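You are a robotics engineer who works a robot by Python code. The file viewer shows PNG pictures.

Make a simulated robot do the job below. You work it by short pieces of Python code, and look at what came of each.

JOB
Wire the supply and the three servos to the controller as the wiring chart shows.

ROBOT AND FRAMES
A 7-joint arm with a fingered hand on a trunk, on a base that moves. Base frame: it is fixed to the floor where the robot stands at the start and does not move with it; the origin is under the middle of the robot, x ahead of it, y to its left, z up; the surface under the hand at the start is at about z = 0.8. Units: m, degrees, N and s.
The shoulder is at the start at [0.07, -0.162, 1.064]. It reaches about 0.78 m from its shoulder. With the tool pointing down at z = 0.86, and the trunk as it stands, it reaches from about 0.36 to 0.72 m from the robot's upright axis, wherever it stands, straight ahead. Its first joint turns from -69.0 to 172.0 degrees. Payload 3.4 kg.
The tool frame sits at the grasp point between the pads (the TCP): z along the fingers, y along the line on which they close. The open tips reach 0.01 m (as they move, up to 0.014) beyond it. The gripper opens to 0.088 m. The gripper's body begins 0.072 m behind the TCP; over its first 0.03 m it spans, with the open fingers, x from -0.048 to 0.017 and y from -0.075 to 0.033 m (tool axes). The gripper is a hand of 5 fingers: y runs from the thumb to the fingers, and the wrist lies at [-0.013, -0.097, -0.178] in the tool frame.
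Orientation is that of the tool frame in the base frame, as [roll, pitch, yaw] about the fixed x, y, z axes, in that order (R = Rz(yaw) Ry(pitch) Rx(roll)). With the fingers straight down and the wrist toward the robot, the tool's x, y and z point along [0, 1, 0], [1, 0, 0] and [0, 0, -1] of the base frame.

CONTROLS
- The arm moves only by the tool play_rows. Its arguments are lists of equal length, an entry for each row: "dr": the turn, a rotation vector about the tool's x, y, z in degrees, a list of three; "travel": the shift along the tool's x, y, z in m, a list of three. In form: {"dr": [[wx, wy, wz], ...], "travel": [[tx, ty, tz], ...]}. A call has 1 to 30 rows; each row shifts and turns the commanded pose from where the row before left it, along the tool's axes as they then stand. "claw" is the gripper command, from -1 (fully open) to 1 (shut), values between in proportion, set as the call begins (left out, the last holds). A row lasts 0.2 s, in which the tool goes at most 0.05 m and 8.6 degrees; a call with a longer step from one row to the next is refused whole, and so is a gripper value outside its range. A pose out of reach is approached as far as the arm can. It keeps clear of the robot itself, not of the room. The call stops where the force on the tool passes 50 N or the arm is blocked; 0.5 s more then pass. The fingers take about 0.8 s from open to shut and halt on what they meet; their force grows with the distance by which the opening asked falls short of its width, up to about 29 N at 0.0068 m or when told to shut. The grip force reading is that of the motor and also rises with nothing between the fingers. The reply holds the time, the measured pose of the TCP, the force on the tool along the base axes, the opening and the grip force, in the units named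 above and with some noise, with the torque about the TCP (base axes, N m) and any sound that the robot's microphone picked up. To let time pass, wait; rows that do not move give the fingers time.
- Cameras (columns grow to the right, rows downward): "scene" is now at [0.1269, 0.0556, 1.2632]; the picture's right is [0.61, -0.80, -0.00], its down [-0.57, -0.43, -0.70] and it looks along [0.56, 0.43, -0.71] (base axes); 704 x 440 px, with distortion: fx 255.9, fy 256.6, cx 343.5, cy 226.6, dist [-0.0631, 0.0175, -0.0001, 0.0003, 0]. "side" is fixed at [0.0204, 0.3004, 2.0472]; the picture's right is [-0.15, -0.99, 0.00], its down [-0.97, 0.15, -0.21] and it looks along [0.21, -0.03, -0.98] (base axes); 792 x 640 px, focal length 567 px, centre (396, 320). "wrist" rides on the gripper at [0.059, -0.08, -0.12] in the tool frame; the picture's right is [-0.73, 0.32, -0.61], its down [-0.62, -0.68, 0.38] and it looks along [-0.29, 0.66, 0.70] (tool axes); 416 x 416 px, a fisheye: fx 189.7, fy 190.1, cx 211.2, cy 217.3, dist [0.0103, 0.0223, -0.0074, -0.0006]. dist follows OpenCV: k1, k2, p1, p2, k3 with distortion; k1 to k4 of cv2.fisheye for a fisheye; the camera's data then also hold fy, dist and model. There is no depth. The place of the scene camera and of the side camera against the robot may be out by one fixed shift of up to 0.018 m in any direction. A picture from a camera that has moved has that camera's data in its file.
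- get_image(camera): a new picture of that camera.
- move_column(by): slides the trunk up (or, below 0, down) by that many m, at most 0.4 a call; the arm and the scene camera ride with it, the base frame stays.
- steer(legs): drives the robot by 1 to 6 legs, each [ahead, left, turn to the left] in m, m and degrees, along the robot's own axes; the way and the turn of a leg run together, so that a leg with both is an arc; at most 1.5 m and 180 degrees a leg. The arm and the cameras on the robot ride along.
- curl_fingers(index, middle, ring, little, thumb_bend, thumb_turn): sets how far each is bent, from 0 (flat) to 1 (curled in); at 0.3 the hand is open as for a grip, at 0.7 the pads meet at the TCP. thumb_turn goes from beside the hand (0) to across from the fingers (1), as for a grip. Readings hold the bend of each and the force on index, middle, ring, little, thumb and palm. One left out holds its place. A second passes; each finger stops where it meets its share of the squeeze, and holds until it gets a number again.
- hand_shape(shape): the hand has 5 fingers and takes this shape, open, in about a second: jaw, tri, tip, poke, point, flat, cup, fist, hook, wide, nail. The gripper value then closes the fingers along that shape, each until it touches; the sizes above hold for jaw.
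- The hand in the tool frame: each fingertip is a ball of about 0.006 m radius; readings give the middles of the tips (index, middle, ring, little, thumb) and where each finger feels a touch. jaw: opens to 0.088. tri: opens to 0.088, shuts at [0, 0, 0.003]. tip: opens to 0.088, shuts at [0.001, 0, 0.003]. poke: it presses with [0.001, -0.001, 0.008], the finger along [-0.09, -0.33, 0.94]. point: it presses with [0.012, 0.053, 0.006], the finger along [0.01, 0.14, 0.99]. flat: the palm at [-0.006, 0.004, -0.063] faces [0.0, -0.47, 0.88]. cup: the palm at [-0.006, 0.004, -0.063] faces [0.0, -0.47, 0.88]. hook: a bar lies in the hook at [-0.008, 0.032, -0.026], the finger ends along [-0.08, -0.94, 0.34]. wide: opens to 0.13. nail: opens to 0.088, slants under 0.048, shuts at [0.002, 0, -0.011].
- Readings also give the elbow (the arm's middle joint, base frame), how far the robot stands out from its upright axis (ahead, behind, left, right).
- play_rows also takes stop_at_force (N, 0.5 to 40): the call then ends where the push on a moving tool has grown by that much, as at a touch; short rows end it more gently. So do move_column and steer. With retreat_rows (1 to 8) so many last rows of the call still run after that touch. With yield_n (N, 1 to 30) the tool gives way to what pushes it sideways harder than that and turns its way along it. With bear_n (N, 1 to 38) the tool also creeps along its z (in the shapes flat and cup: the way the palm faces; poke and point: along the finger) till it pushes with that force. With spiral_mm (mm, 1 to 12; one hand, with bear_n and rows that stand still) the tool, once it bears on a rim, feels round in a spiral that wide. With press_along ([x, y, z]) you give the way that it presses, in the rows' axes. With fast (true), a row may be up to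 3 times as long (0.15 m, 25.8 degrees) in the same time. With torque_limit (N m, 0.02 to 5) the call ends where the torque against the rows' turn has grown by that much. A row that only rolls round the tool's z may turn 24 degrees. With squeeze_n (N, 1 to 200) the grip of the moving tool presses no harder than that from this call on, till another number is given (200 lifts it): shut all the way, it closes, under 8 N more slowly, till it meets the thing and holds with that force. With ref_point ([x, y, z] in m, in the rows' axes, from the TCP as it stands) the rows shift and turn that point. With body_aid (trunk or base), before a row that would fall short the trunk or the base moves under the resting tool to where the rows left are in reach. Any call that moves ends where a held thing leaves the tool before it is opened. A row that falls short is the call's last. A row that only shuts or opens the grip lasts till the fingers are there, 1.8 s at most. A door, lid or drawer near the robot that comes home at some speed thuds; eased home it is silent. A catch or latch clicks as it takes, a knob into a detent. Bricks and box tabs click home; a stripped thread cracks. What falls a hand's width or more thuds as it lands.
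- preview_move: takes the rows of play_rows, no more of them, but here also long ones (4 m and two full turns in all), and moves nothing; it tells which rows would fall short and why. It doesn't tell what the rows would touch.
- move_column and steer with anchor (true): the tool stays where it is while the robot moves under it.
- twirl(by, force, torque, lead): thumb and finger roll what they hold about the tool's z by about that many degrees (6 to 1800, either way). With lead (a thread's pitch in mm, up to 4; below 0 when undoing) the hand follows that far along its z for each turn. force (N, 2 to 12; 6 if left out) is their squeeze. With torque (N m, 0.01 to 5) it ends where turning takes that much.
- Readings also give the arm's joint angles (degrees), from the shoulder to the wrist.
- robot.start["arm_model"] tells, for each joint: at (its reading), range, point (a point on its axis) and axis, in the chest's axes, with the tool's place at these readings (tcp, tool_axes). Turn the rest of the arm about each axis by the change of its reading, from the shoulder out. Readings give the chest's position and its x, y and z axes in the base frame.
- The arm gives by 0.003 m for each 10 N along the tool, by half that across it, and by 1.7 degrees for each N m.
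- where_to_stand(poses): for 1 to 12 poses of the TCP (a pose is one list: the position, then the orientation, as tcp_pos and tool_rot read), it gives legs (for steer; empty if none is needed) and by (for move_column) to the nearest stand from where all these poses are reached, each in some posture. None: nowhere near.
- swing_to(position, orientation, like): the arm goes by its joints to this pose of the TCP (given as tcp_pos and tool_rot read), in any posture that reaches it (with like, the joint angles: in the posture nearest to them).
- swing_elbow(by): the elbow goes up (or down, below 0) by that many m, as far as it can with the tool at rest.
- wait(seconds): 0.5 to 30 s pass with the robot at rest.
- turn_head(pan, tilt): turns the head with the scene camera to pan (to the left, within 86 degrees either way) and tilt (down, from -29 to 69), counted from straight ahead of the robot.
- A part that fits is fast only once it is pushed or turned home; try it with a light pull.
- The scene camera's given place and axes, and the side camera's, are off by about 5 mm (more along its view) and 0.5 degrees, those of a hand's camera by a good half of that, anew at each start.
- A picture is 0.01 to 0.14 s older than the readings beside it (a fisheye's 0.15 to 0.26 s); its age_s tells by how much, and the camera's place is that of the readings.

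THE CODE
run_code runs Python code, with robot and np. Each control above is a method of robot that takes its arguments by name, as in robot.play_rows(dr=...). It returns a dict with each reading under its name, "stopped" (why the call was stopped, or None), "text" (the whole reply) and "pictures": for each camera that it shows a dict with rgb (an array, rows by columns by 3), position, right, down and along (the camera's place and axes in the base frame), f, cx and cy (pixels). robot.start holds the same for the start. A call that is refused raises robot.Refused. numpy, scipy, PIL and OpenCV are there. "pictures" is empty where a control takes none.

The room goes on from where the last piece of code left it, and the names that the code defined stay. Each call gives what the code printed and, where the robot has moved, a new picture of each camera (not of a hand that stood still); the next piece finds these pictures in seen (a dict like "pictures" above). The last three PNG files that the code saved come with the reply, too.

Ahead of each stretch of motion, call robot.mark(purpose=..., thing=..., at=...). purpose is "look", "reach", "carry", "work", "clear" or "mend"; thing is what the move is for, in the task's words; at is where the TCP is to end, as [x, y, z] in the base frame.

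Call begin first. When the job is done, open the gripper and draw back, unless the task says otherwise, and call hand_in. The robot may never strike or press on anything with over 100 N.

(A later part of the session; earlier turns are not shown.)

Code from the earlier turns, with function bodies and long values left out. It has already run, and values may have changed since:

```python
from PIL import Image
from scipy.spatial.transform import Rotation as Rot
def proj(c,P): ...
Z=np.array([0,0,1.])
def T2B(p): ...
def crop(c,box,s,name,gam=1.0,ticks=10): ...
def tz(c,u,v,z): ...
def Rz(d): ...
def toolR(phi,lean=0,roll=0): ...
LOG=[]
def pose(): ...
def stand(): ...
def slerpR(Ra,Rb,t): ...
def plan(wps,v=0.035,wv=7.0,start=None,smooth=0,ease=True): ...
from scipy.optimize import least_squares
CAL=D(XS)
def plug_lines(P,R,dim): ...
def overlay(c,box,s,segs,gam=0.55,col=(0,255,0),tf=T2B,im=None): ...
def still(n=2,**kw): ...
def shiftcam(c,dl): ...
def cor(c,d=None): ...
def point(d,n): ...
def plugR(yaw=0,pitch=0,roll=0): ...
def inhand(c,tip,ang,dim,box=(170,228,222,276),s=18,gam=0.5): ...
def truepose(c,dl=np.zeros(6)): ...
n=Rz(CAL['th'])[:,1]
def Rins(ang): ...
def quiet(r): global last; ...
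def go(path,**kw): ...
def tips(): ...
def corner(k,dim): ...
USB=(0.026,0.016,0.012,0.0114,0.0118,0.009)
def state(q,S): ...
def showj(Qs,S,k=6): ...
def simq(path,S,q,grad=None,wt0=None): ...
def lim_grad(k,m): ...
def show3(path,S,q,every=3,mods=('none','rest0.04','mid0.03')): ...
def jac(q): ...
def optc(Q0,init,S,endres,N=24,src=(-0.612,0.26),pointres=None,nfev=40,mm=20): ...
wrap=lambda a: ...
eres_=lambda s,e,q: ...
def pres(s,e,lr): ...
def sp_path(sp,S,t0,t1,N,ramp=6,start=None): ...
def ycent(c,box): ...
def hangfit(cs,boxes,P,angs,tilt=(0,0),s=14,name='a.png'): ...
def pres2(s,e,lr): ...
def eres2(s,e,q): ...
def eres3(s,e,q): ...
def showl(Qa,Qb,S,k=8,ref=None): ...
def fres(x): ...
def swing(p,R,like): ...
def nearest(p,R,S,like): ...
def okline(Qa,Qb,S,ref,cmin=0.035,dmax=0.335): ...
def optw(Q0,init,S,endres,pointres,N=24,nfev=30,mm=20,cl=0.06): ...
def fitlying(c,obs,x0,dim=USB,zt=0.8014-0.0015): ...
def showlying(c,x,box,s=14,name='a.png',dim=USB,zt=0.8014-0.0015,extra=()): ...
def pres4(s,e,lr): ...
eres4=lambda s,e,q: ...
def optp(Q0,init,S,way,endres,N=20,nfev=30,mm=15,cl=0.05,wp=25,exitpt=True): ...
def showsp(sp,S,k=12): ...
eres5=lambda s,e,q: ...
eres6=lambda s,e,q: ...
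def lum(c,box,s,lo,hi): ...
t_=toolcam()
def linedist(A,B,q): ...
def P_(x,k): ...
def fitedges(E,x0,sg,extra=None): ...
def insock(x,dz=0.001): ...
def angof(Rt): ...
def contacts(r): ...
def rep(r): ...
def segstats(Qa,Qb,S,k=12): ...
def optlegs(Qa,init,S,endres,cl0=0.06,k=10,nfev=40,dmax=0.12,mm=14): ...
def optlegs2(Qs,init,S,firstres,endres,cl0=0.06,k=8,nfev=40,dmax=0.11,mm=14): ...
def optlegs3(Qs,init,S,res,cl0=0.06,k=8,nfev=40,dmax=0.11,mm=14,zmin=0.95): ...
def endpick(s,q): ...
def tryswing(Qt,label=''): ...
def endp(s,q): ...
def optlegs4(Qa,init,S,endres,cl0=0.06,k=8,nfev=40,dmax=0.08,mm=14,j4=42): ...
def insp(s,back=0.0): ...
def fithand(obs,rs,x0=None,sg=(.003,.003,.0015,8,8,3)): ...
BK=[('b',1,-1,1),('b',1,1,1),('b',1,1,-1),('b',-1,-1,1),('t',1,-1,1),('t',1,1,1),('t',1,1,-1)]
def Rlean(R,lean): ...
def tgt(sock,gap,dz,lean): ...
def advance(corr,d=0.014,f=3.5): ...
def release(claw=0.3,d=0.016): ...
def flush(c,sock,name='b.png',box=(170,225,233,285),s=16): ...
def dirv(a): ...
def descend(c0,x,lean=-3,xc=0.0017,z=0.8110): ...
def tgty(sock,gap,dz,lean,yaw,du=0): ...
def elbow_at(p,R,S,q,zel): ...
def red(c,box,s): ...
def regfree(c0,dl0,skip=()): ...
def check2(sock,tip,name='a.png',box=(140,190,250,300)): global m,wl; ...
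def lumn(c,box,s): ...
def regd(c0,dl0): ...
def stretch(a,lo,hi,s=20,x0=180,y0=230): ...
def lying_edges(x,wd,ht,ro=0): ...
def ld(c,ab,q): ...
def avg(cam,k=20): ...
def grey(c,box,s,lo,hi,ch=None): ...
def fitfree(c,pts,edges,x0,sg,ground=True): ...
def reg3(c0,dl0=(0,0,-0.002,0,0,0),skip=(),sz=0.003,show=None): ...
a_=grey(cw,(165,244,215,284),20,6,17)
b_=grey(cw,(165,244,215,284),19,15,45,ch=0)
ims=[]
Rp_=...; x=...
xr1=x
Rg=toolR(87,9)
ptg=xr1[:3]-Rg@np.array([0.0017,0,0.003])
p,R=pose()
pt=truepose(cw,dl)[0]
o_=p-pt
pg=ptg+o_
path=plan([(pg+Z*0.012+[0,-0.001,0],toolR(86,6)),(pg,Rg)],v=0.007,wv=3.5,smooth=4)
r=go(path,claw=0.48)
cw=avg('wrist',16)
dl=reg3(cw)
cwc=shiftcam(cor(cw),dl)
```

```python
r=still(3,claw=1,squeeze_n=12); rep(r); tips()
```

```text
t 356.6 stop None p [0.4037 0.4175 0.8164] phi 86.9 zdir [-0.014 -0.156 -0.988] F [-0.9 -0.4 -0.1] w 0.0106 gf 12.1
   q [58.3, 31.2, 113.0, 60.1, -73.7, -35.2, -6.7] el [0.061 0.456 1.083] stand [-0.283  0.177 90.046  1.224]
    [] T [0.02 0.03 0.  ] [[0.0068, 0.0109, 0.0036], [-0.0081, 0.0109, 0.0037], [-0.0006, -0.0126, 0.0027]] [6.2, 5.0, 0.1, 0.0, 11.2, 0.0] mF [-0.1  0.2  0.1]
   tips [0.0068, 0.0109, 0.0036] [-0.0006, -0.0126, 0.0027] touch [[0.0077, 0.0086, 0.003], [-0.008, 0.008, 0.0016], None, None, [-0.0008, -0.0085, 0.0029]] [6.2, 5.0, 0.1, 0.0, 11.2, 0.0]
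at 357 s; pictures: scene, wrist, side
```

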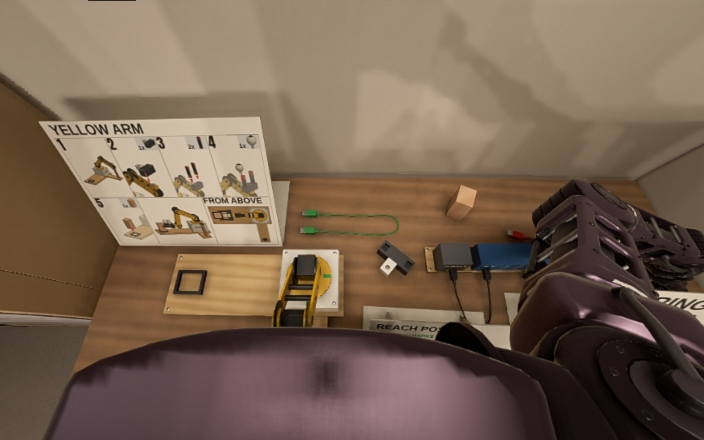

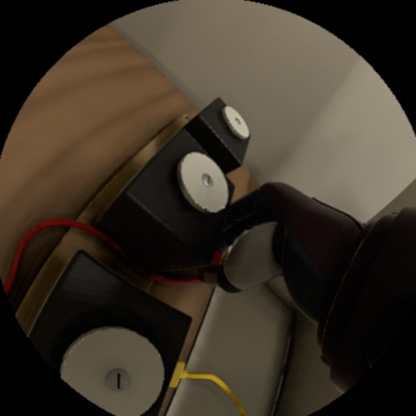

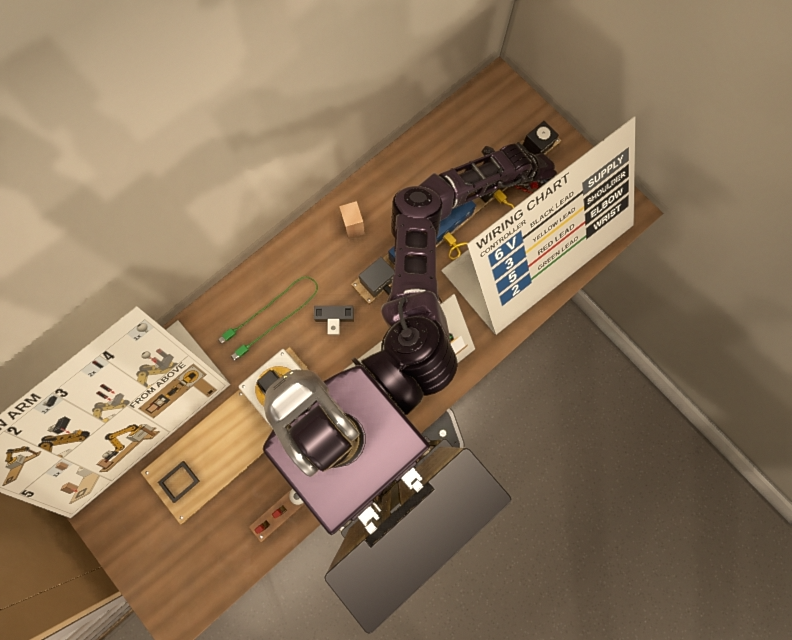

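```python
tip=np.array([0.026,-0.0005,0.004]); ang=np.array([0,-2.5,0]); Ri=Rins(ang); off=np.array([-0.0012,0,0.004])
pg,Rg=tgt('v2',0.010,0,0); print(pg,Rg.round(3))
robot.mark(purpose="carry",thing="red lead's plug to the ELBOW servo's socket",at=T2B(pg+n*0.022).tolist())
p,R=pose()
path=plan([(p+Z*0.008,slerpR(R,Rg,0.3)),(pg,Rg)],v=0.007,wv=4,smooth=4)
r=go(path); rep(r)
cw=avg('wrist',30); dl=reg3(cw)
Image.fromarray(np.hstack([crop(cw,(170,225,225,280),17,None,gam=0.42,ticks=5),inhand(cw,tip,ang,USB,box=(170,225,225,280),s=17,gam=0.42)])).save('a.png')
Image.fromarray(grey(cw,(170,225,225,280),20,1,35)).save('b.png')
```

```text
[0.3973 0.4153 0.8372] [[-0.009  1.    -0.   ]
 [ 0.999  0.009  0.044]
 [ 0.044  0.    -0.999]]
t 358.1 stop  p [0.3971 0.4149 0.8386] phi 90.4 zdir [ 0.003  0.047 -0.999] F [-1.  -0.2 -0.5] w 0.0105 gf 12.1
   q [63.1, 31.4, 116.1, 73.4, -46.3, -41.8, -36.0] el [0.058 0.466 1.1  ] stand [-0.283  0.177 90.046  1.224]
    [] T [-0.    0.01  0.  ] [[0.0068, 0.0109, 0.0036], [-0.0081, 0.0109, 0.0037], [-0.0006, -0.0126, 0.0027]] [6.1, 5.1, 0.1, 0.0, 11.2, 0.0] mF 
[-0.55  1.29 -2.39 -0.02 -0.05 -0.03] [0.16 0.19 0.2 ] TCP [0.3973 0.4163 0.8364] raw [0.3978 0.4151 0.8387] [('V1tF', -0.2), ('V1tB', 0.2), ('V1tR', 0.6), ('V2tF', -0.2), ('V2tB', 0.0), ('V2tL', -0.2), ('V2tR', -0.4), ('V2vFL', -0.9), ('V2vBL', 0.5), ('V2bL', 0.0), ('V3tF', 0.1), ('V3tB', -0.1), ('V3tL', 0.5), ('V3tR', -0.0), ('V3vFL', -0.4), ('V3vBL', 0.4)]
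at 358 s; pictures: scene, wrist, side, a.png, b.png
```

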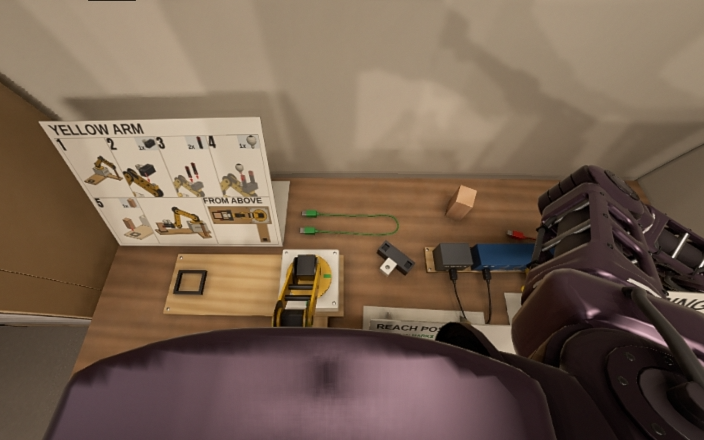

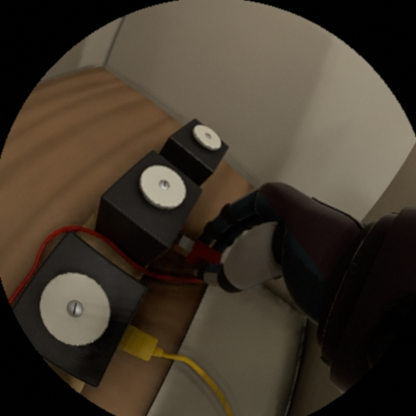

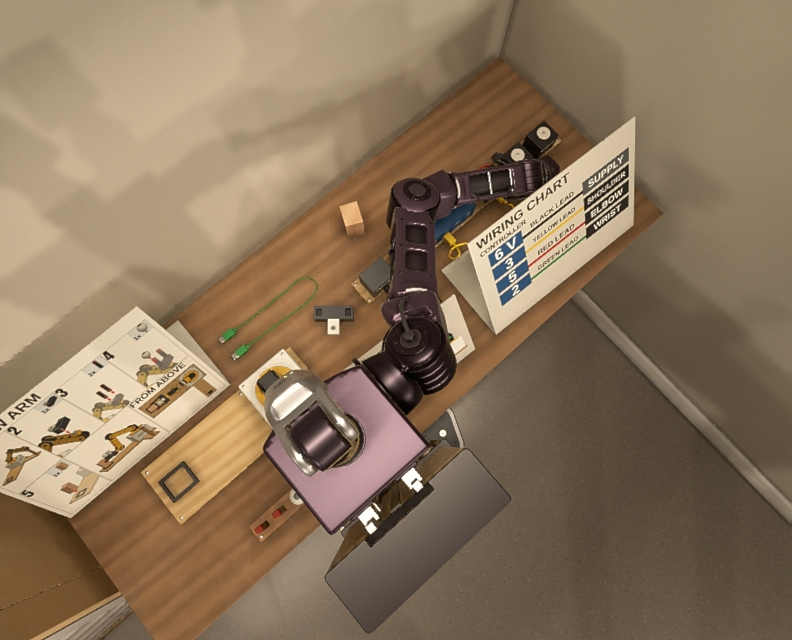

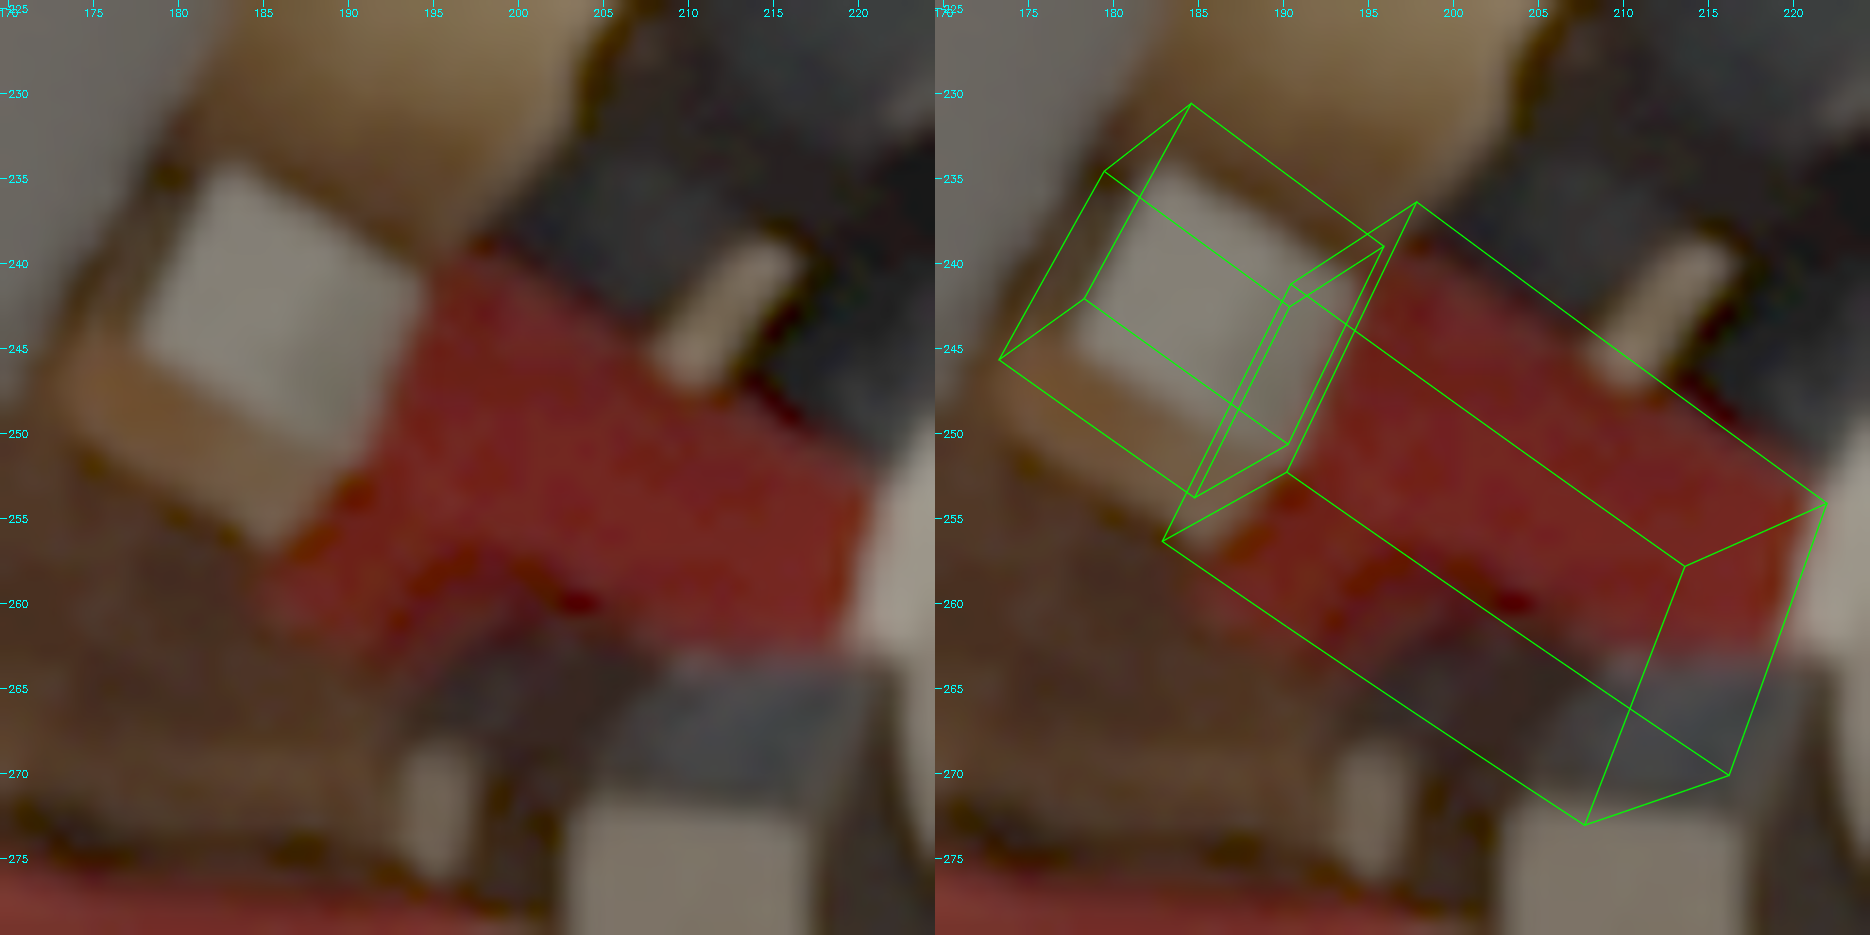

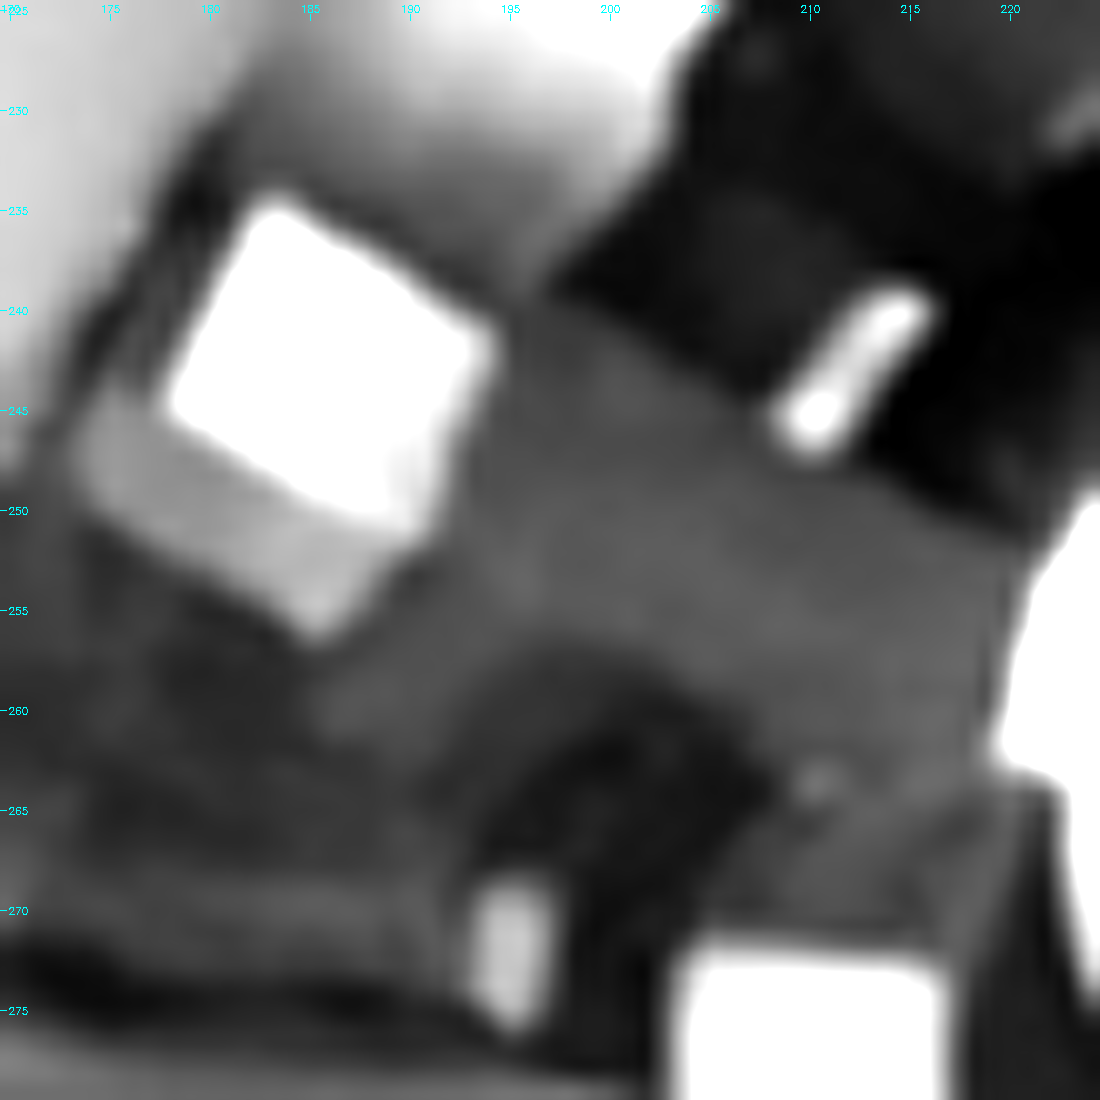

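```python
r=robot.get_image(camera='wrist'); print([k for k in r.keys()]); print(BK)
obs=[(('t',1,-1,1),(182.7,233.7)),(('t',1,1,1),(177.4,245)),(('t',-1,-1,1),(194.7,241)),(('t',-1,1,1),(190.5,251.8)),(('t',-1,1,-1),(185.3,257)),(('t',1,1,-1),(173,249.5)),(('b',1,-1,1),(196.5,238.8)),(('b',-1,-1,1),(221,252.3)),(('b',1,1,-1),(185,260.5))]
tip,ang=fithand(obs,LOG[-2:],sg=(.003,.003,.004,8,10,6))
def fitvis(obs,x0,sg):
    Q=np.array([corner(k,USB) for k,_ in obs]); M=np.array([o[1] for o in obs],float)
    def f(x):
        Rp=plugR(*x[3:]); P=x[:3]+(Q-[USB[0]/2+USB[3],0,0])@Rp.T
        return np.r_[((proj(t_,P)-M)/0.5).ravel(),(x-x0)/sg]
    s=least_squares(f,x0,x_scale=sg); e=np.sqrt(np.diag(np.linalg.inv(s.jac.T@s.jac)))
    print('vis tip',s.x[:3].round(4),'ang',s.x[3:].round(1),'+-',(e*[1e3,1e3,1e3,1,1,1]).round(1),'res',(s.fun[:-6]*0.5).round(1)); return s.x
fitvis(obs,np.array([0.026,0,0.004,0,0,0]),np.array([.004,.004,.004,15,15,15]))
Image.fromarray(inhand(cw,tip,ang,USB,box=(170,225,225,280),s=20,gam=0.42)).save('a.png')
```

```text
['stopped', 'text', 'taken', 'pictures']
[('b', 1, -1, 1), ('b', 1, 1, 1), ('b', 1, 1, -1), ('b', -1, -1, 1), ('t', 1, -1, 1), ('t', 1, 1, 1), ('t', 1, 1, -1)]
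tip [ 0.0246 -0.0024  0.0064] ang [-4.1 -6.9  8.3] +- [0.4 0.6 1.  1.  1.8 2.2] res [-0.3  0.1  0.5 -0.1 -0.2 -0.1  0.2  0.4  0.2 -0.   0.1  0.6 -0.5 -0.7  0.9  0.7 -1.1 -0.7] [ 0.9 -0.3]
vis tip [ 0.0241 -0.0016  0.0078] ang [-4.2 -7.2  8.7] +- [0.6 1.  1.7 1.  1.7 2.1] res [-0.3  0.2  0.6 -0.  -0.3 -0.1  0.2  0.3  0.3 -0.1  0.3  0.6 -0.6 -0.7  0.7  0.6 -1.  -0.8]
at 358 s; pictures: a.png
```

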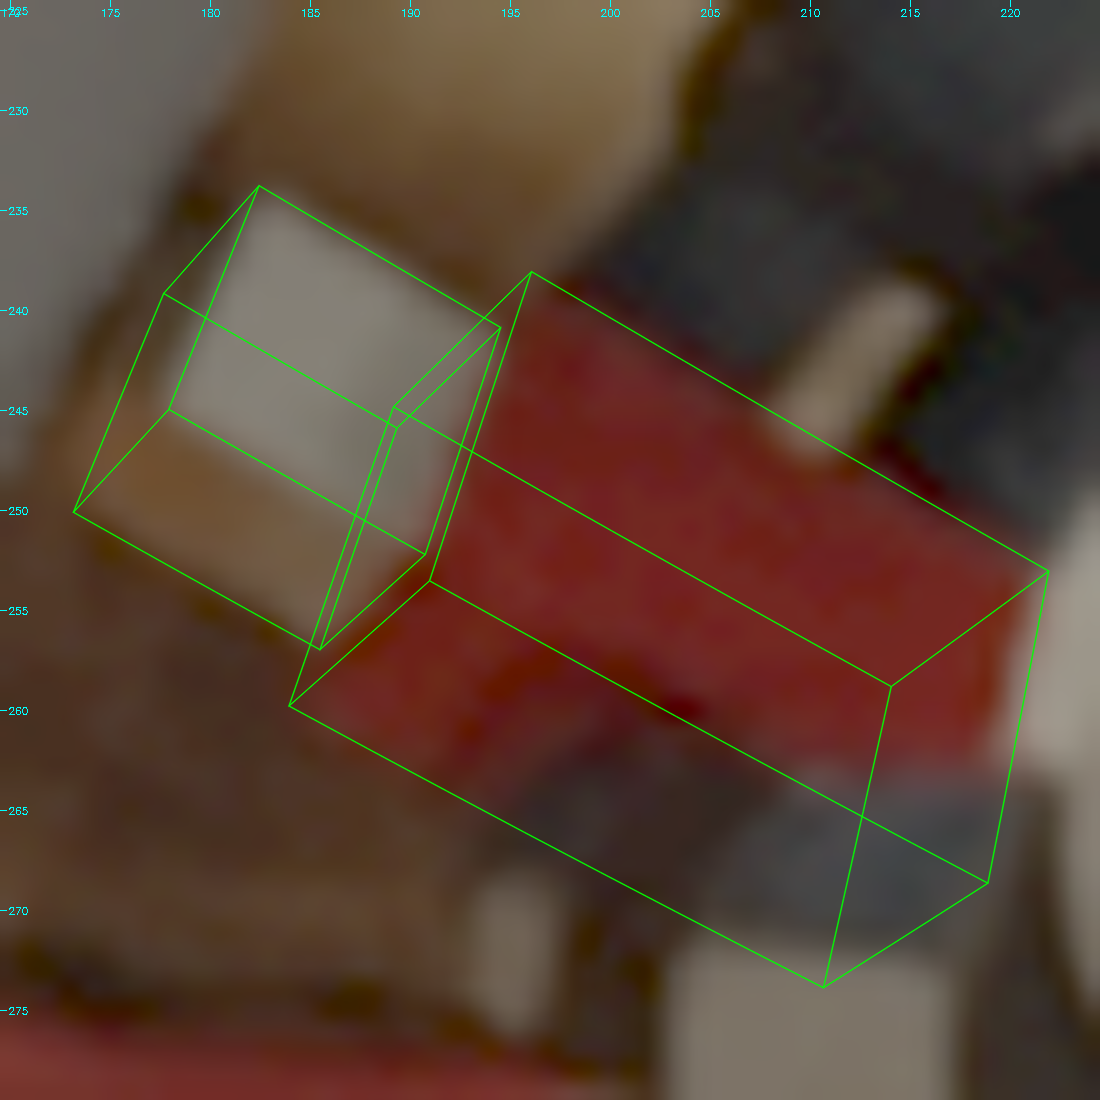

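```python
tip=np.array([0.0245,-0.0022,0.0066]); ang=np.array([-4.1,-6.8,8.0]); Ri=Rins(ang); p,R=pose(); pt,Rt=truepose(cw,dl); off=p-pt; print(off)
pg,Rg=tgt('v2',0.0035,-0.0002,0); print(pg,Rg.round(3))
path=plan([(pg,Rg)],v=0.004,wv=3)
show3(path,stand(),np.array(last['joint angles']),0,('none',))
```

```text
[-0.0002 -0.0014  0.0022]
[0.3977 0.4213 0.836 ] [[ 0.045  0.99   0.137]
 [ 0.991 -0.062  0.12 ]
 [ 0.127  0.13  -0.983]]
none min room 0.016 self 0.168 lead 1.000 1.000 at [0 4 0 0] margin 30 at 3 err 0.000 end [ 60.  27. 117.  77. -32. -37. -39.] [0.04 0.47 1.08]
at 358 s; pictures: none, as the robot has not moved
```

```python
r=go(path,stop_at_force=4); rep(r); tips()
def chk(sock,k=16,show=True):
    global cw,dl
    cw=avg('wrist',k); dl=reg3(cw,sz=0.002); pt,Rt=truepose(cw,dl); e=pt+Rt@tip-point(CAL,sock)
    Rp=Rt@plugR(*ang); Rs=Rz(90+CAL['th']); a=Rot.from_matrix(Rs.T@Rp).as_rotvec(degrees=True)
    print('tip-socket (u,w,z)',(e*1000).round(1),'plug roll,pitch(down),yaw(left)',a.round(1),'off',((pose()[0]-pt)*1000).round(1))
    if show: Image.fromarray(inhand(cw,tip,ang,USB,box=(170,225,225,280),s=18,gam=0.42)).save('a.png')
    return e
e=chk('v2')
```

```text
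t 359.6 stop  p [0.3974 0.4219 0.8356] phi 87.4 zdir [ 0.134  0.118 -0.984] F [ 0.7 -0.6 -0.6] w 0.0105 gf 11.6
   q [61.6, 27.5, 117.8, 77.5, -32.0, -36.8, -41.3] el [0.04  0.471 1.085] stand [-0.283  0.177 90.046  1.224]
    [] T [-0.01 -0.01 -0.01] [[0.0068, 0.0109, 0.0036], [-0.0081, 0.0109, 0.0037], [-0.0006, -0.0126, 0.0027]] [6.0, 5.1, 0.1, 0.0, 11.2, 0.0] mF 
   tips [0.0068, 0.0109, 0.0036] [-0.0006, -0.0126, 0.0027] touch [[0.0072, 0.0077, 0.0025], [-0.0074, 0.0081, 0.002], None, None, [-0.0004, -0.0082, 0.0026]] [6.0, 5.1, 0.1, 0.0, 11.2, 0.0]
[-0.99  0.74 -2.19  0.13  0.18 -0.07] [0.21 0.23 0.2 ] TCP [0.3979 0.4221 0.8332] raw [0.3993 0.4212 0.8357] [('StB', 0.5), ('V1tF', 0.1), ('V1tB', 0.5), ('V1tR', 1.1), ('V2tF', 0.0), ('V2tB', 0.1), ('V2tL', -0.8), ('V2tR', 0.0), ('V2vFL', 0.5), ('V2vBL', 0.6), ('V2bL', -0.2), ('V3tF', 0.1), ('V3tB', -0.3), ('V3tL', 0.2), ('V3tR', 0.1), ('V3vFL', -0.5), ('V3vBL', 0.5)]
tip-socket (u,w,z) [ 0.1 -4.2 -0.2] plug roll,pitch(down),yaw(left) [0.3 0.  0.1] off [-0.5 -0.2  2.4]
at 360 s; pictures: scene, wrist, side, a.png
```

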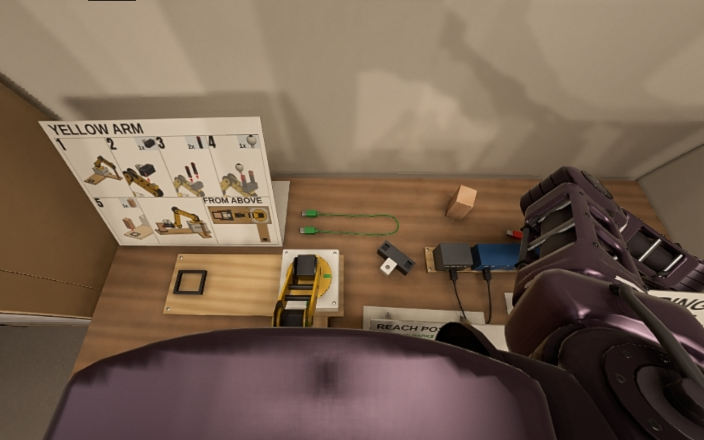

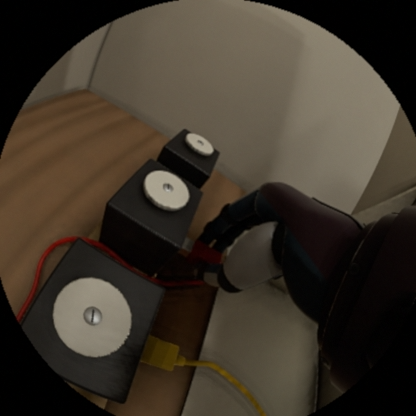

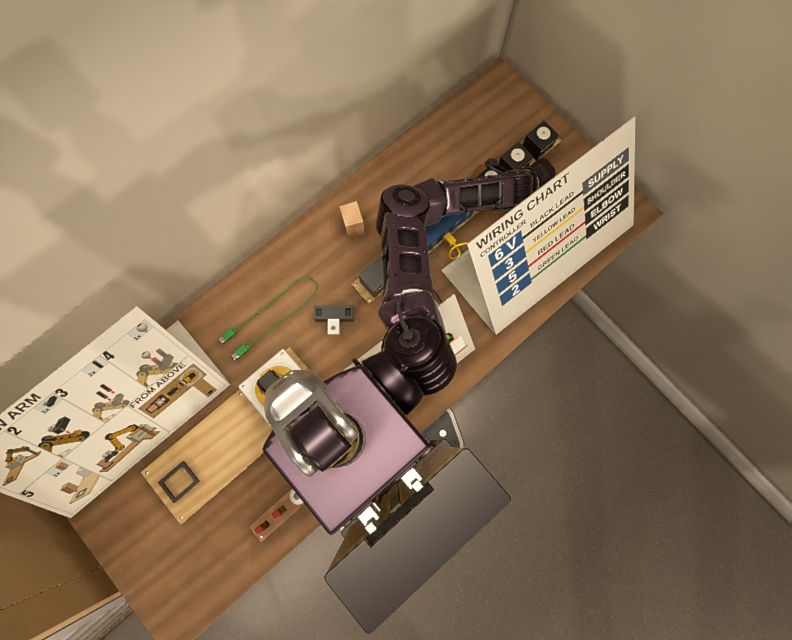

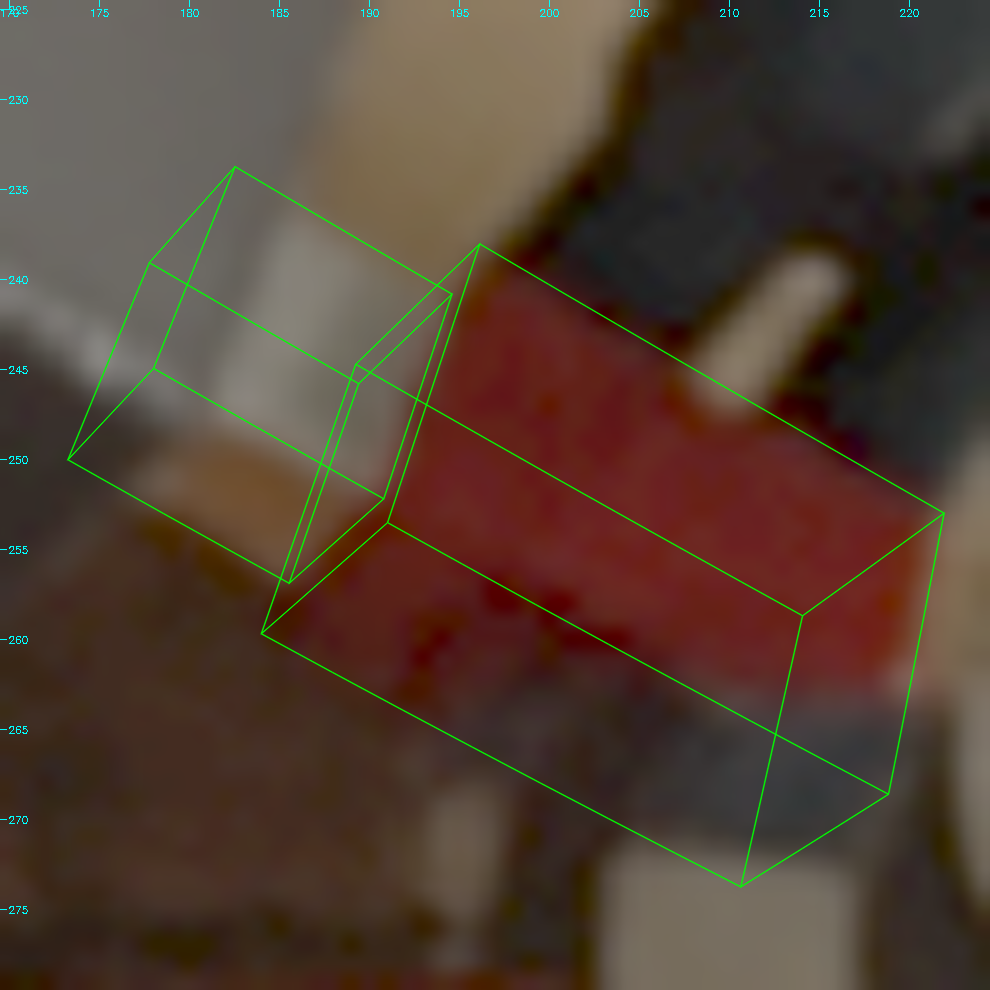

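```python
robot.mark(purpose="work",thing="red lead's plug into the ELBOW servo's socket",at=T2B(pose()[0]+n*0.016).tolist())
r=advance([0,0,0.0004],d=0.014,f=3); rep(r); tips(); e=chk('v2')
```

```text
t 361.0 stop stopped in row 5: the force on the tool  p [0.3979 0.4242 0.8364] phi 87.4 zdir [ 0.134  0.118 -0.984] F [-0.7 -1.6 -0.1] w 0.011 gf 11.9
   q [62.0, 27.5, 117.6, 77.1, -32.9, -36.3, -40.6] el [0.039 0.473 1.088] stand [-0.283  0.176 90.05   1.224]
    [] T [-0.04  0.04 -0.01] [[0.0068, 0.0105, 0.0026], [-0.0071, 0.0108, 0.0025], [-0.0006, -0.0126, 0.0027]] [6.7, 4.7, 0.1, 0.1, 11.7, 0.0] mF 
   tips [0.0068, 0.0105, 0.0026] [-0.0006, -0.0126, 0.0027] touch [[0.0072, 0.0079, 0.0027], [-0.0067, 0.0068, 0.0018], None, None, [-0.0005, -0.0097, 0.004]] [6.7, 4.7, 0.1, 0.1, 11.7, 0.0]
[-1.59  0.06 -2.33  0.13 -0.08 -0.09] [0.2  0.24 0.19] TCP [0.3988 0.4257 0.8346] raw [0.4003 0.4255 0.8369] [('V1tF', -0.1), ('V1tB', 0.2), ('V1tR', 1.0), ('V2tF', 0.2), ('V2tB', 0.2), ('V2tL', -0.7), ('V2tR', -0.1), ('V2vFL', 0.7), ('V2vBL', 0.7), ('V2bL', -0.1), ('V3tF', 0.4), ('V3tB', -0.0), ('V3tL', 0.2), ('V3tR', 0.3), ('V3vFL', -0.6), ('V3vBL', 0.4)]
tip-socket (u,w,z) [ 0.9 -0.6  1.2] plug roll,pitch(down),yaw(left) [0.1 0.1 0.2] off [-1.  -1.4  1.8]
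at 361 s; pictures: scene, wrist, side, a.png
```

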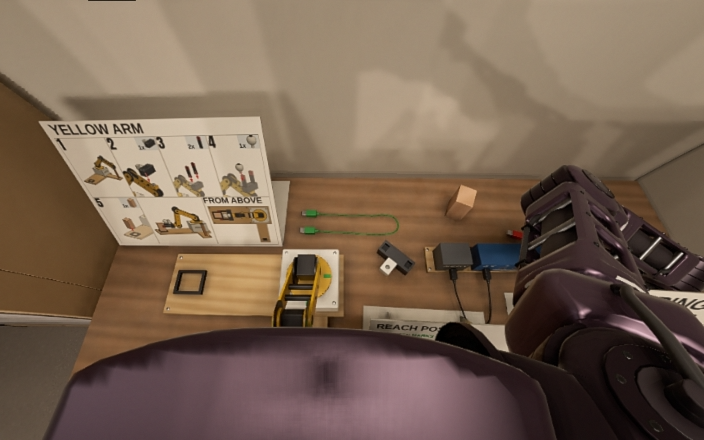

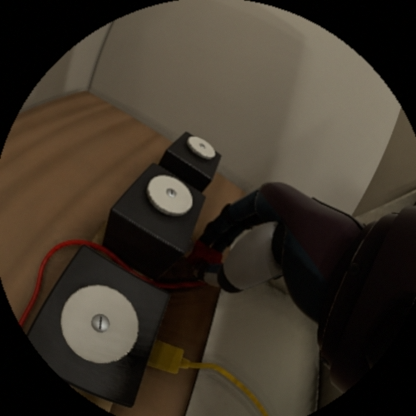

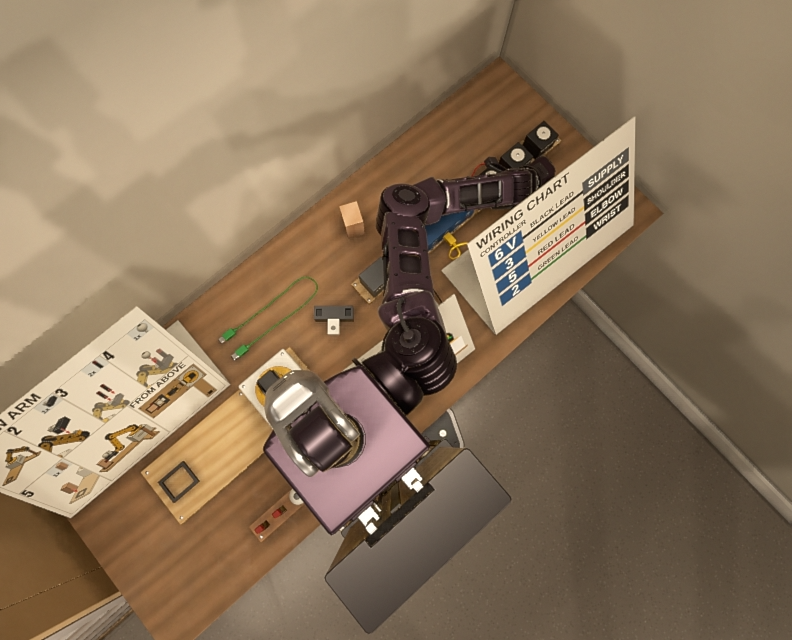

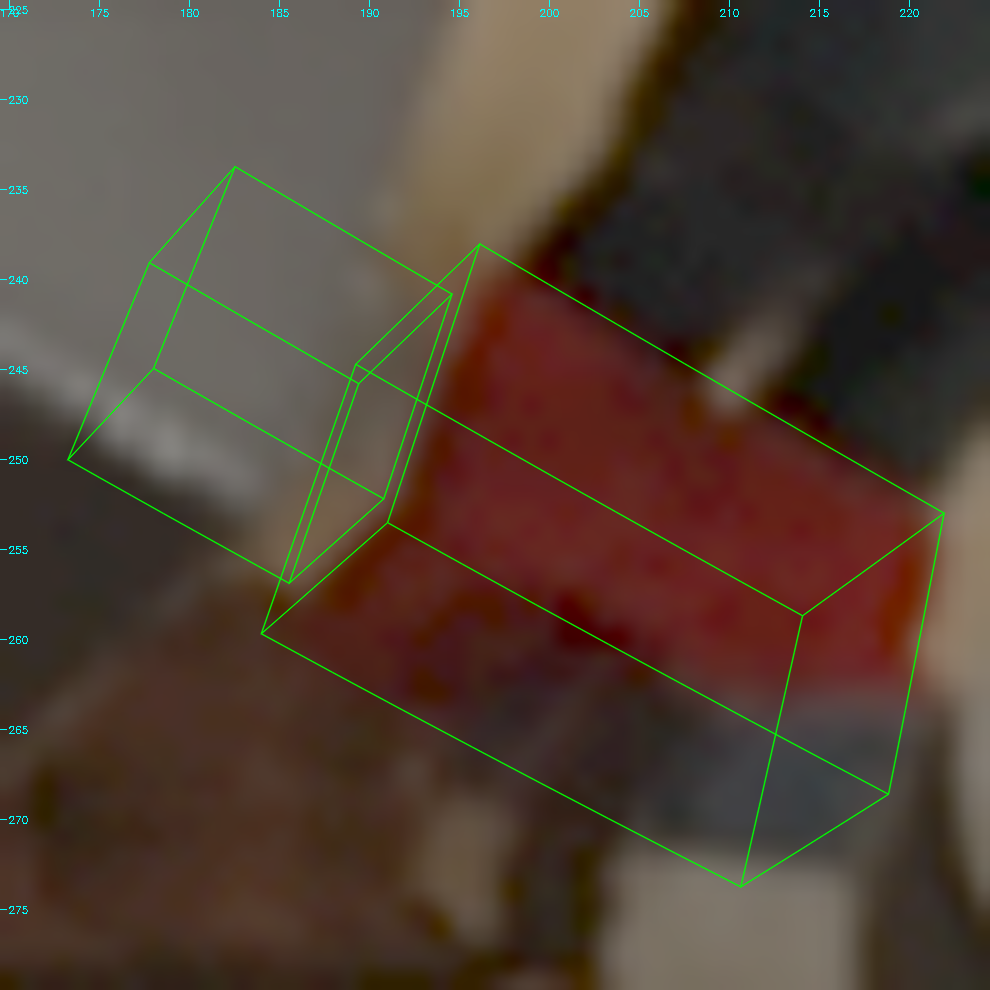

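```python
p,R=pose(); r=go([(p,R),(p-n*0.0015+[-0.0004,0,-0.0006],R),(p-n*0.0015+[-0.0009,0,-0.0015],R)]); rep(r); tips(); e=chk('v2')
```

```text
t 361.6 stop  p [0.3967 0.4238 0.8348] phi 87.4 zdir [ 0.134  0.118 -0.984] F [ 1.1 -0.7  0. ] w 0.0111 gf 12.0
   q [61.6, 27.2, 117.7, 77.3, -32.2, -36.6, -40.8] el [0.038 0.474 1.087] stand [-0.283  0.177 90.058  1.224]
    [] T [ 0.01 -0.03 -0.03] [[0.0068, 0.0105, 0.0026], [-0.0071, 0.0108, 0.0025], [0.0007, -0.0124, 0.0023]] [6.9, 4.8, 0.0, 0.0, 11.6, 0.0] mF 
   tips [0.0068, 0.0105, 0.0026] [0.0007, -0.0124, 0.0023] touch [[0.0066, 0.008, 0.003], [-0.007, 0.0079, 0.0019], None, None, [-0.0003, -0.0096, 0.0032]] [6.9, 4.8, 0.0, 0.0, 11.6, 0.0]
[-0.06  0.75 -2.14  0.02 -0.23  0.08] [0.17 0.17 0.2 ] TCP [0.3972 0.4252 0.8342] raw [0.3967 0.4243 0.836 ] [('StB', -0.3), ('V1tF', -0.3), ('V1tB', 0.1), ('V1tR', -0.0), ('V2tF', -0.1), ('V2tB', 0.2), ('V2tL', 0.2), ('V2tR', -0.3), ('V2vBL', 0.4), ('V2bL', 0.0), ('V3tF', 0.0), ('V3tB', 0.1), ('V3tL', 0.1), ('V3tR', 0.3), ('V3vFL', -0.5), ('V3vBL', 0.1)]
tip-socket (u,w,z) [-0.6 -1.1  0.8] plug roll,pitch(down),yaw(left) [-0.1  0.1  0.2] off [-0.6 -1.3  0.6]
at 362 s; pictures: scene, wrist, side, a.png
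```

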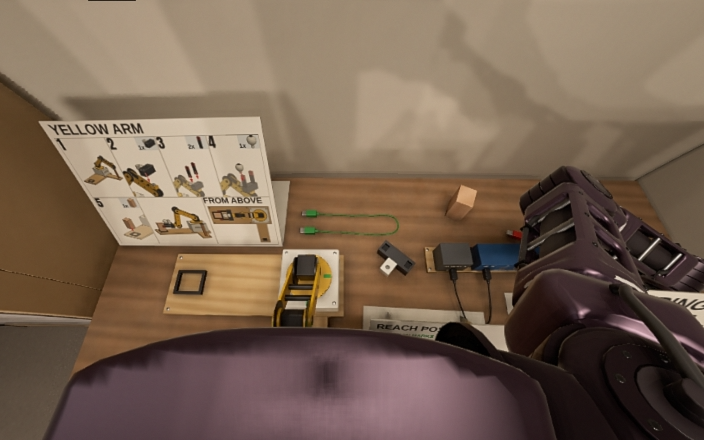

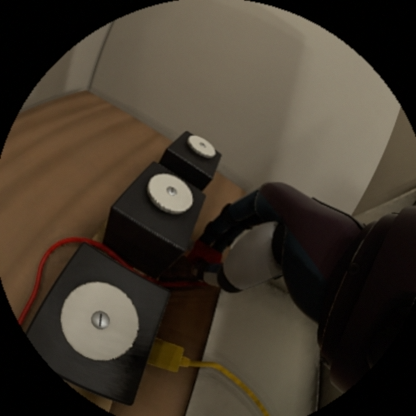

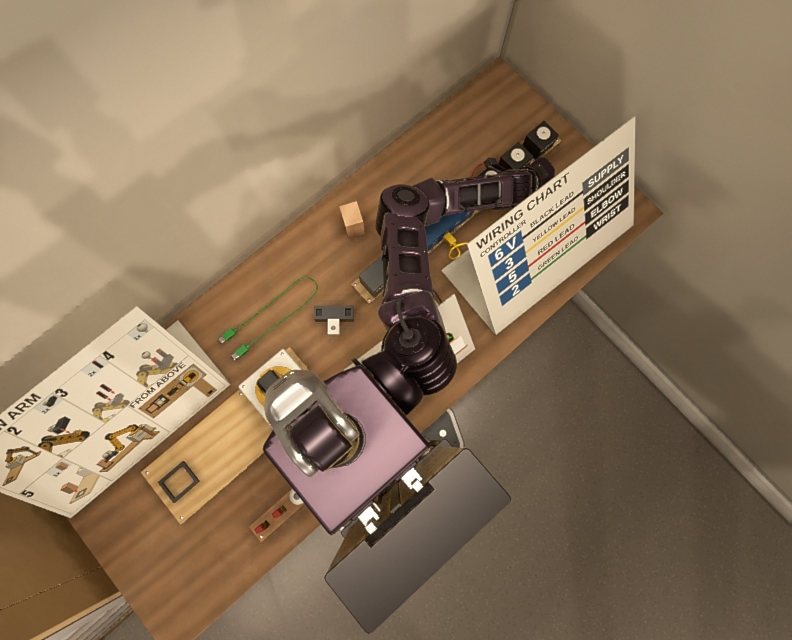

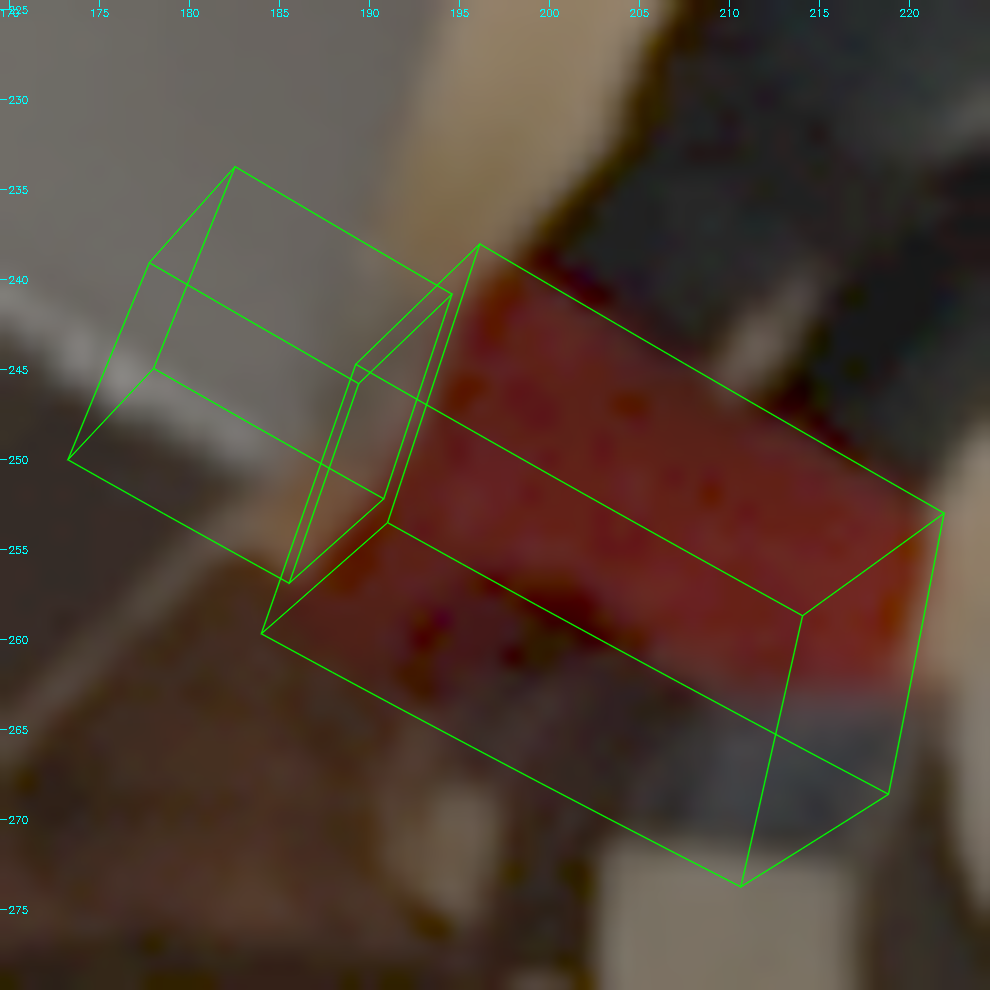

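```python
cw=avg('wrist',40)
Image.fromarray(np.hstack([grey(cw,(178,230,226,272),20,1,32),crop(cw,(178,230,226,272),20,None,gam=0.42,ticks=5)])).save('a.png')
print([ (l['clock'],[l['touch'][i] for i in (0,1,4)]) for l in LOG[-5:]])
```

```text
[(356.6, [[0.0077, 0.0086, 0.003], [-0.008, 0.008, 0.0016], [-0.0008, -0.0085, 0.0029]]), (358.1, [[0.0078, 0.0083, 0.003], [-0.0082, 0.0075, 0.0016], [-0.0014, -0.0089, 0.0028]]), (359.6, [[0.0072, 0.0077, 0.0025], [-0.0074, 0.0081, 0.002], [-0.0004, -0.0082, 0.0026]]), (361.0, [[0.0072, 0.0079, 0.0027], [-0.0067, 0.0068, 0.0018], [-0.0005, -0.0097, 0.004]]), (361.6, [[0.0066, 0.008, 0.003], [-0.007, 0.0079, 0.0019], [-0.0003, -0.0096, 0.0032]])]
at 362 s; pictures: a.png
```

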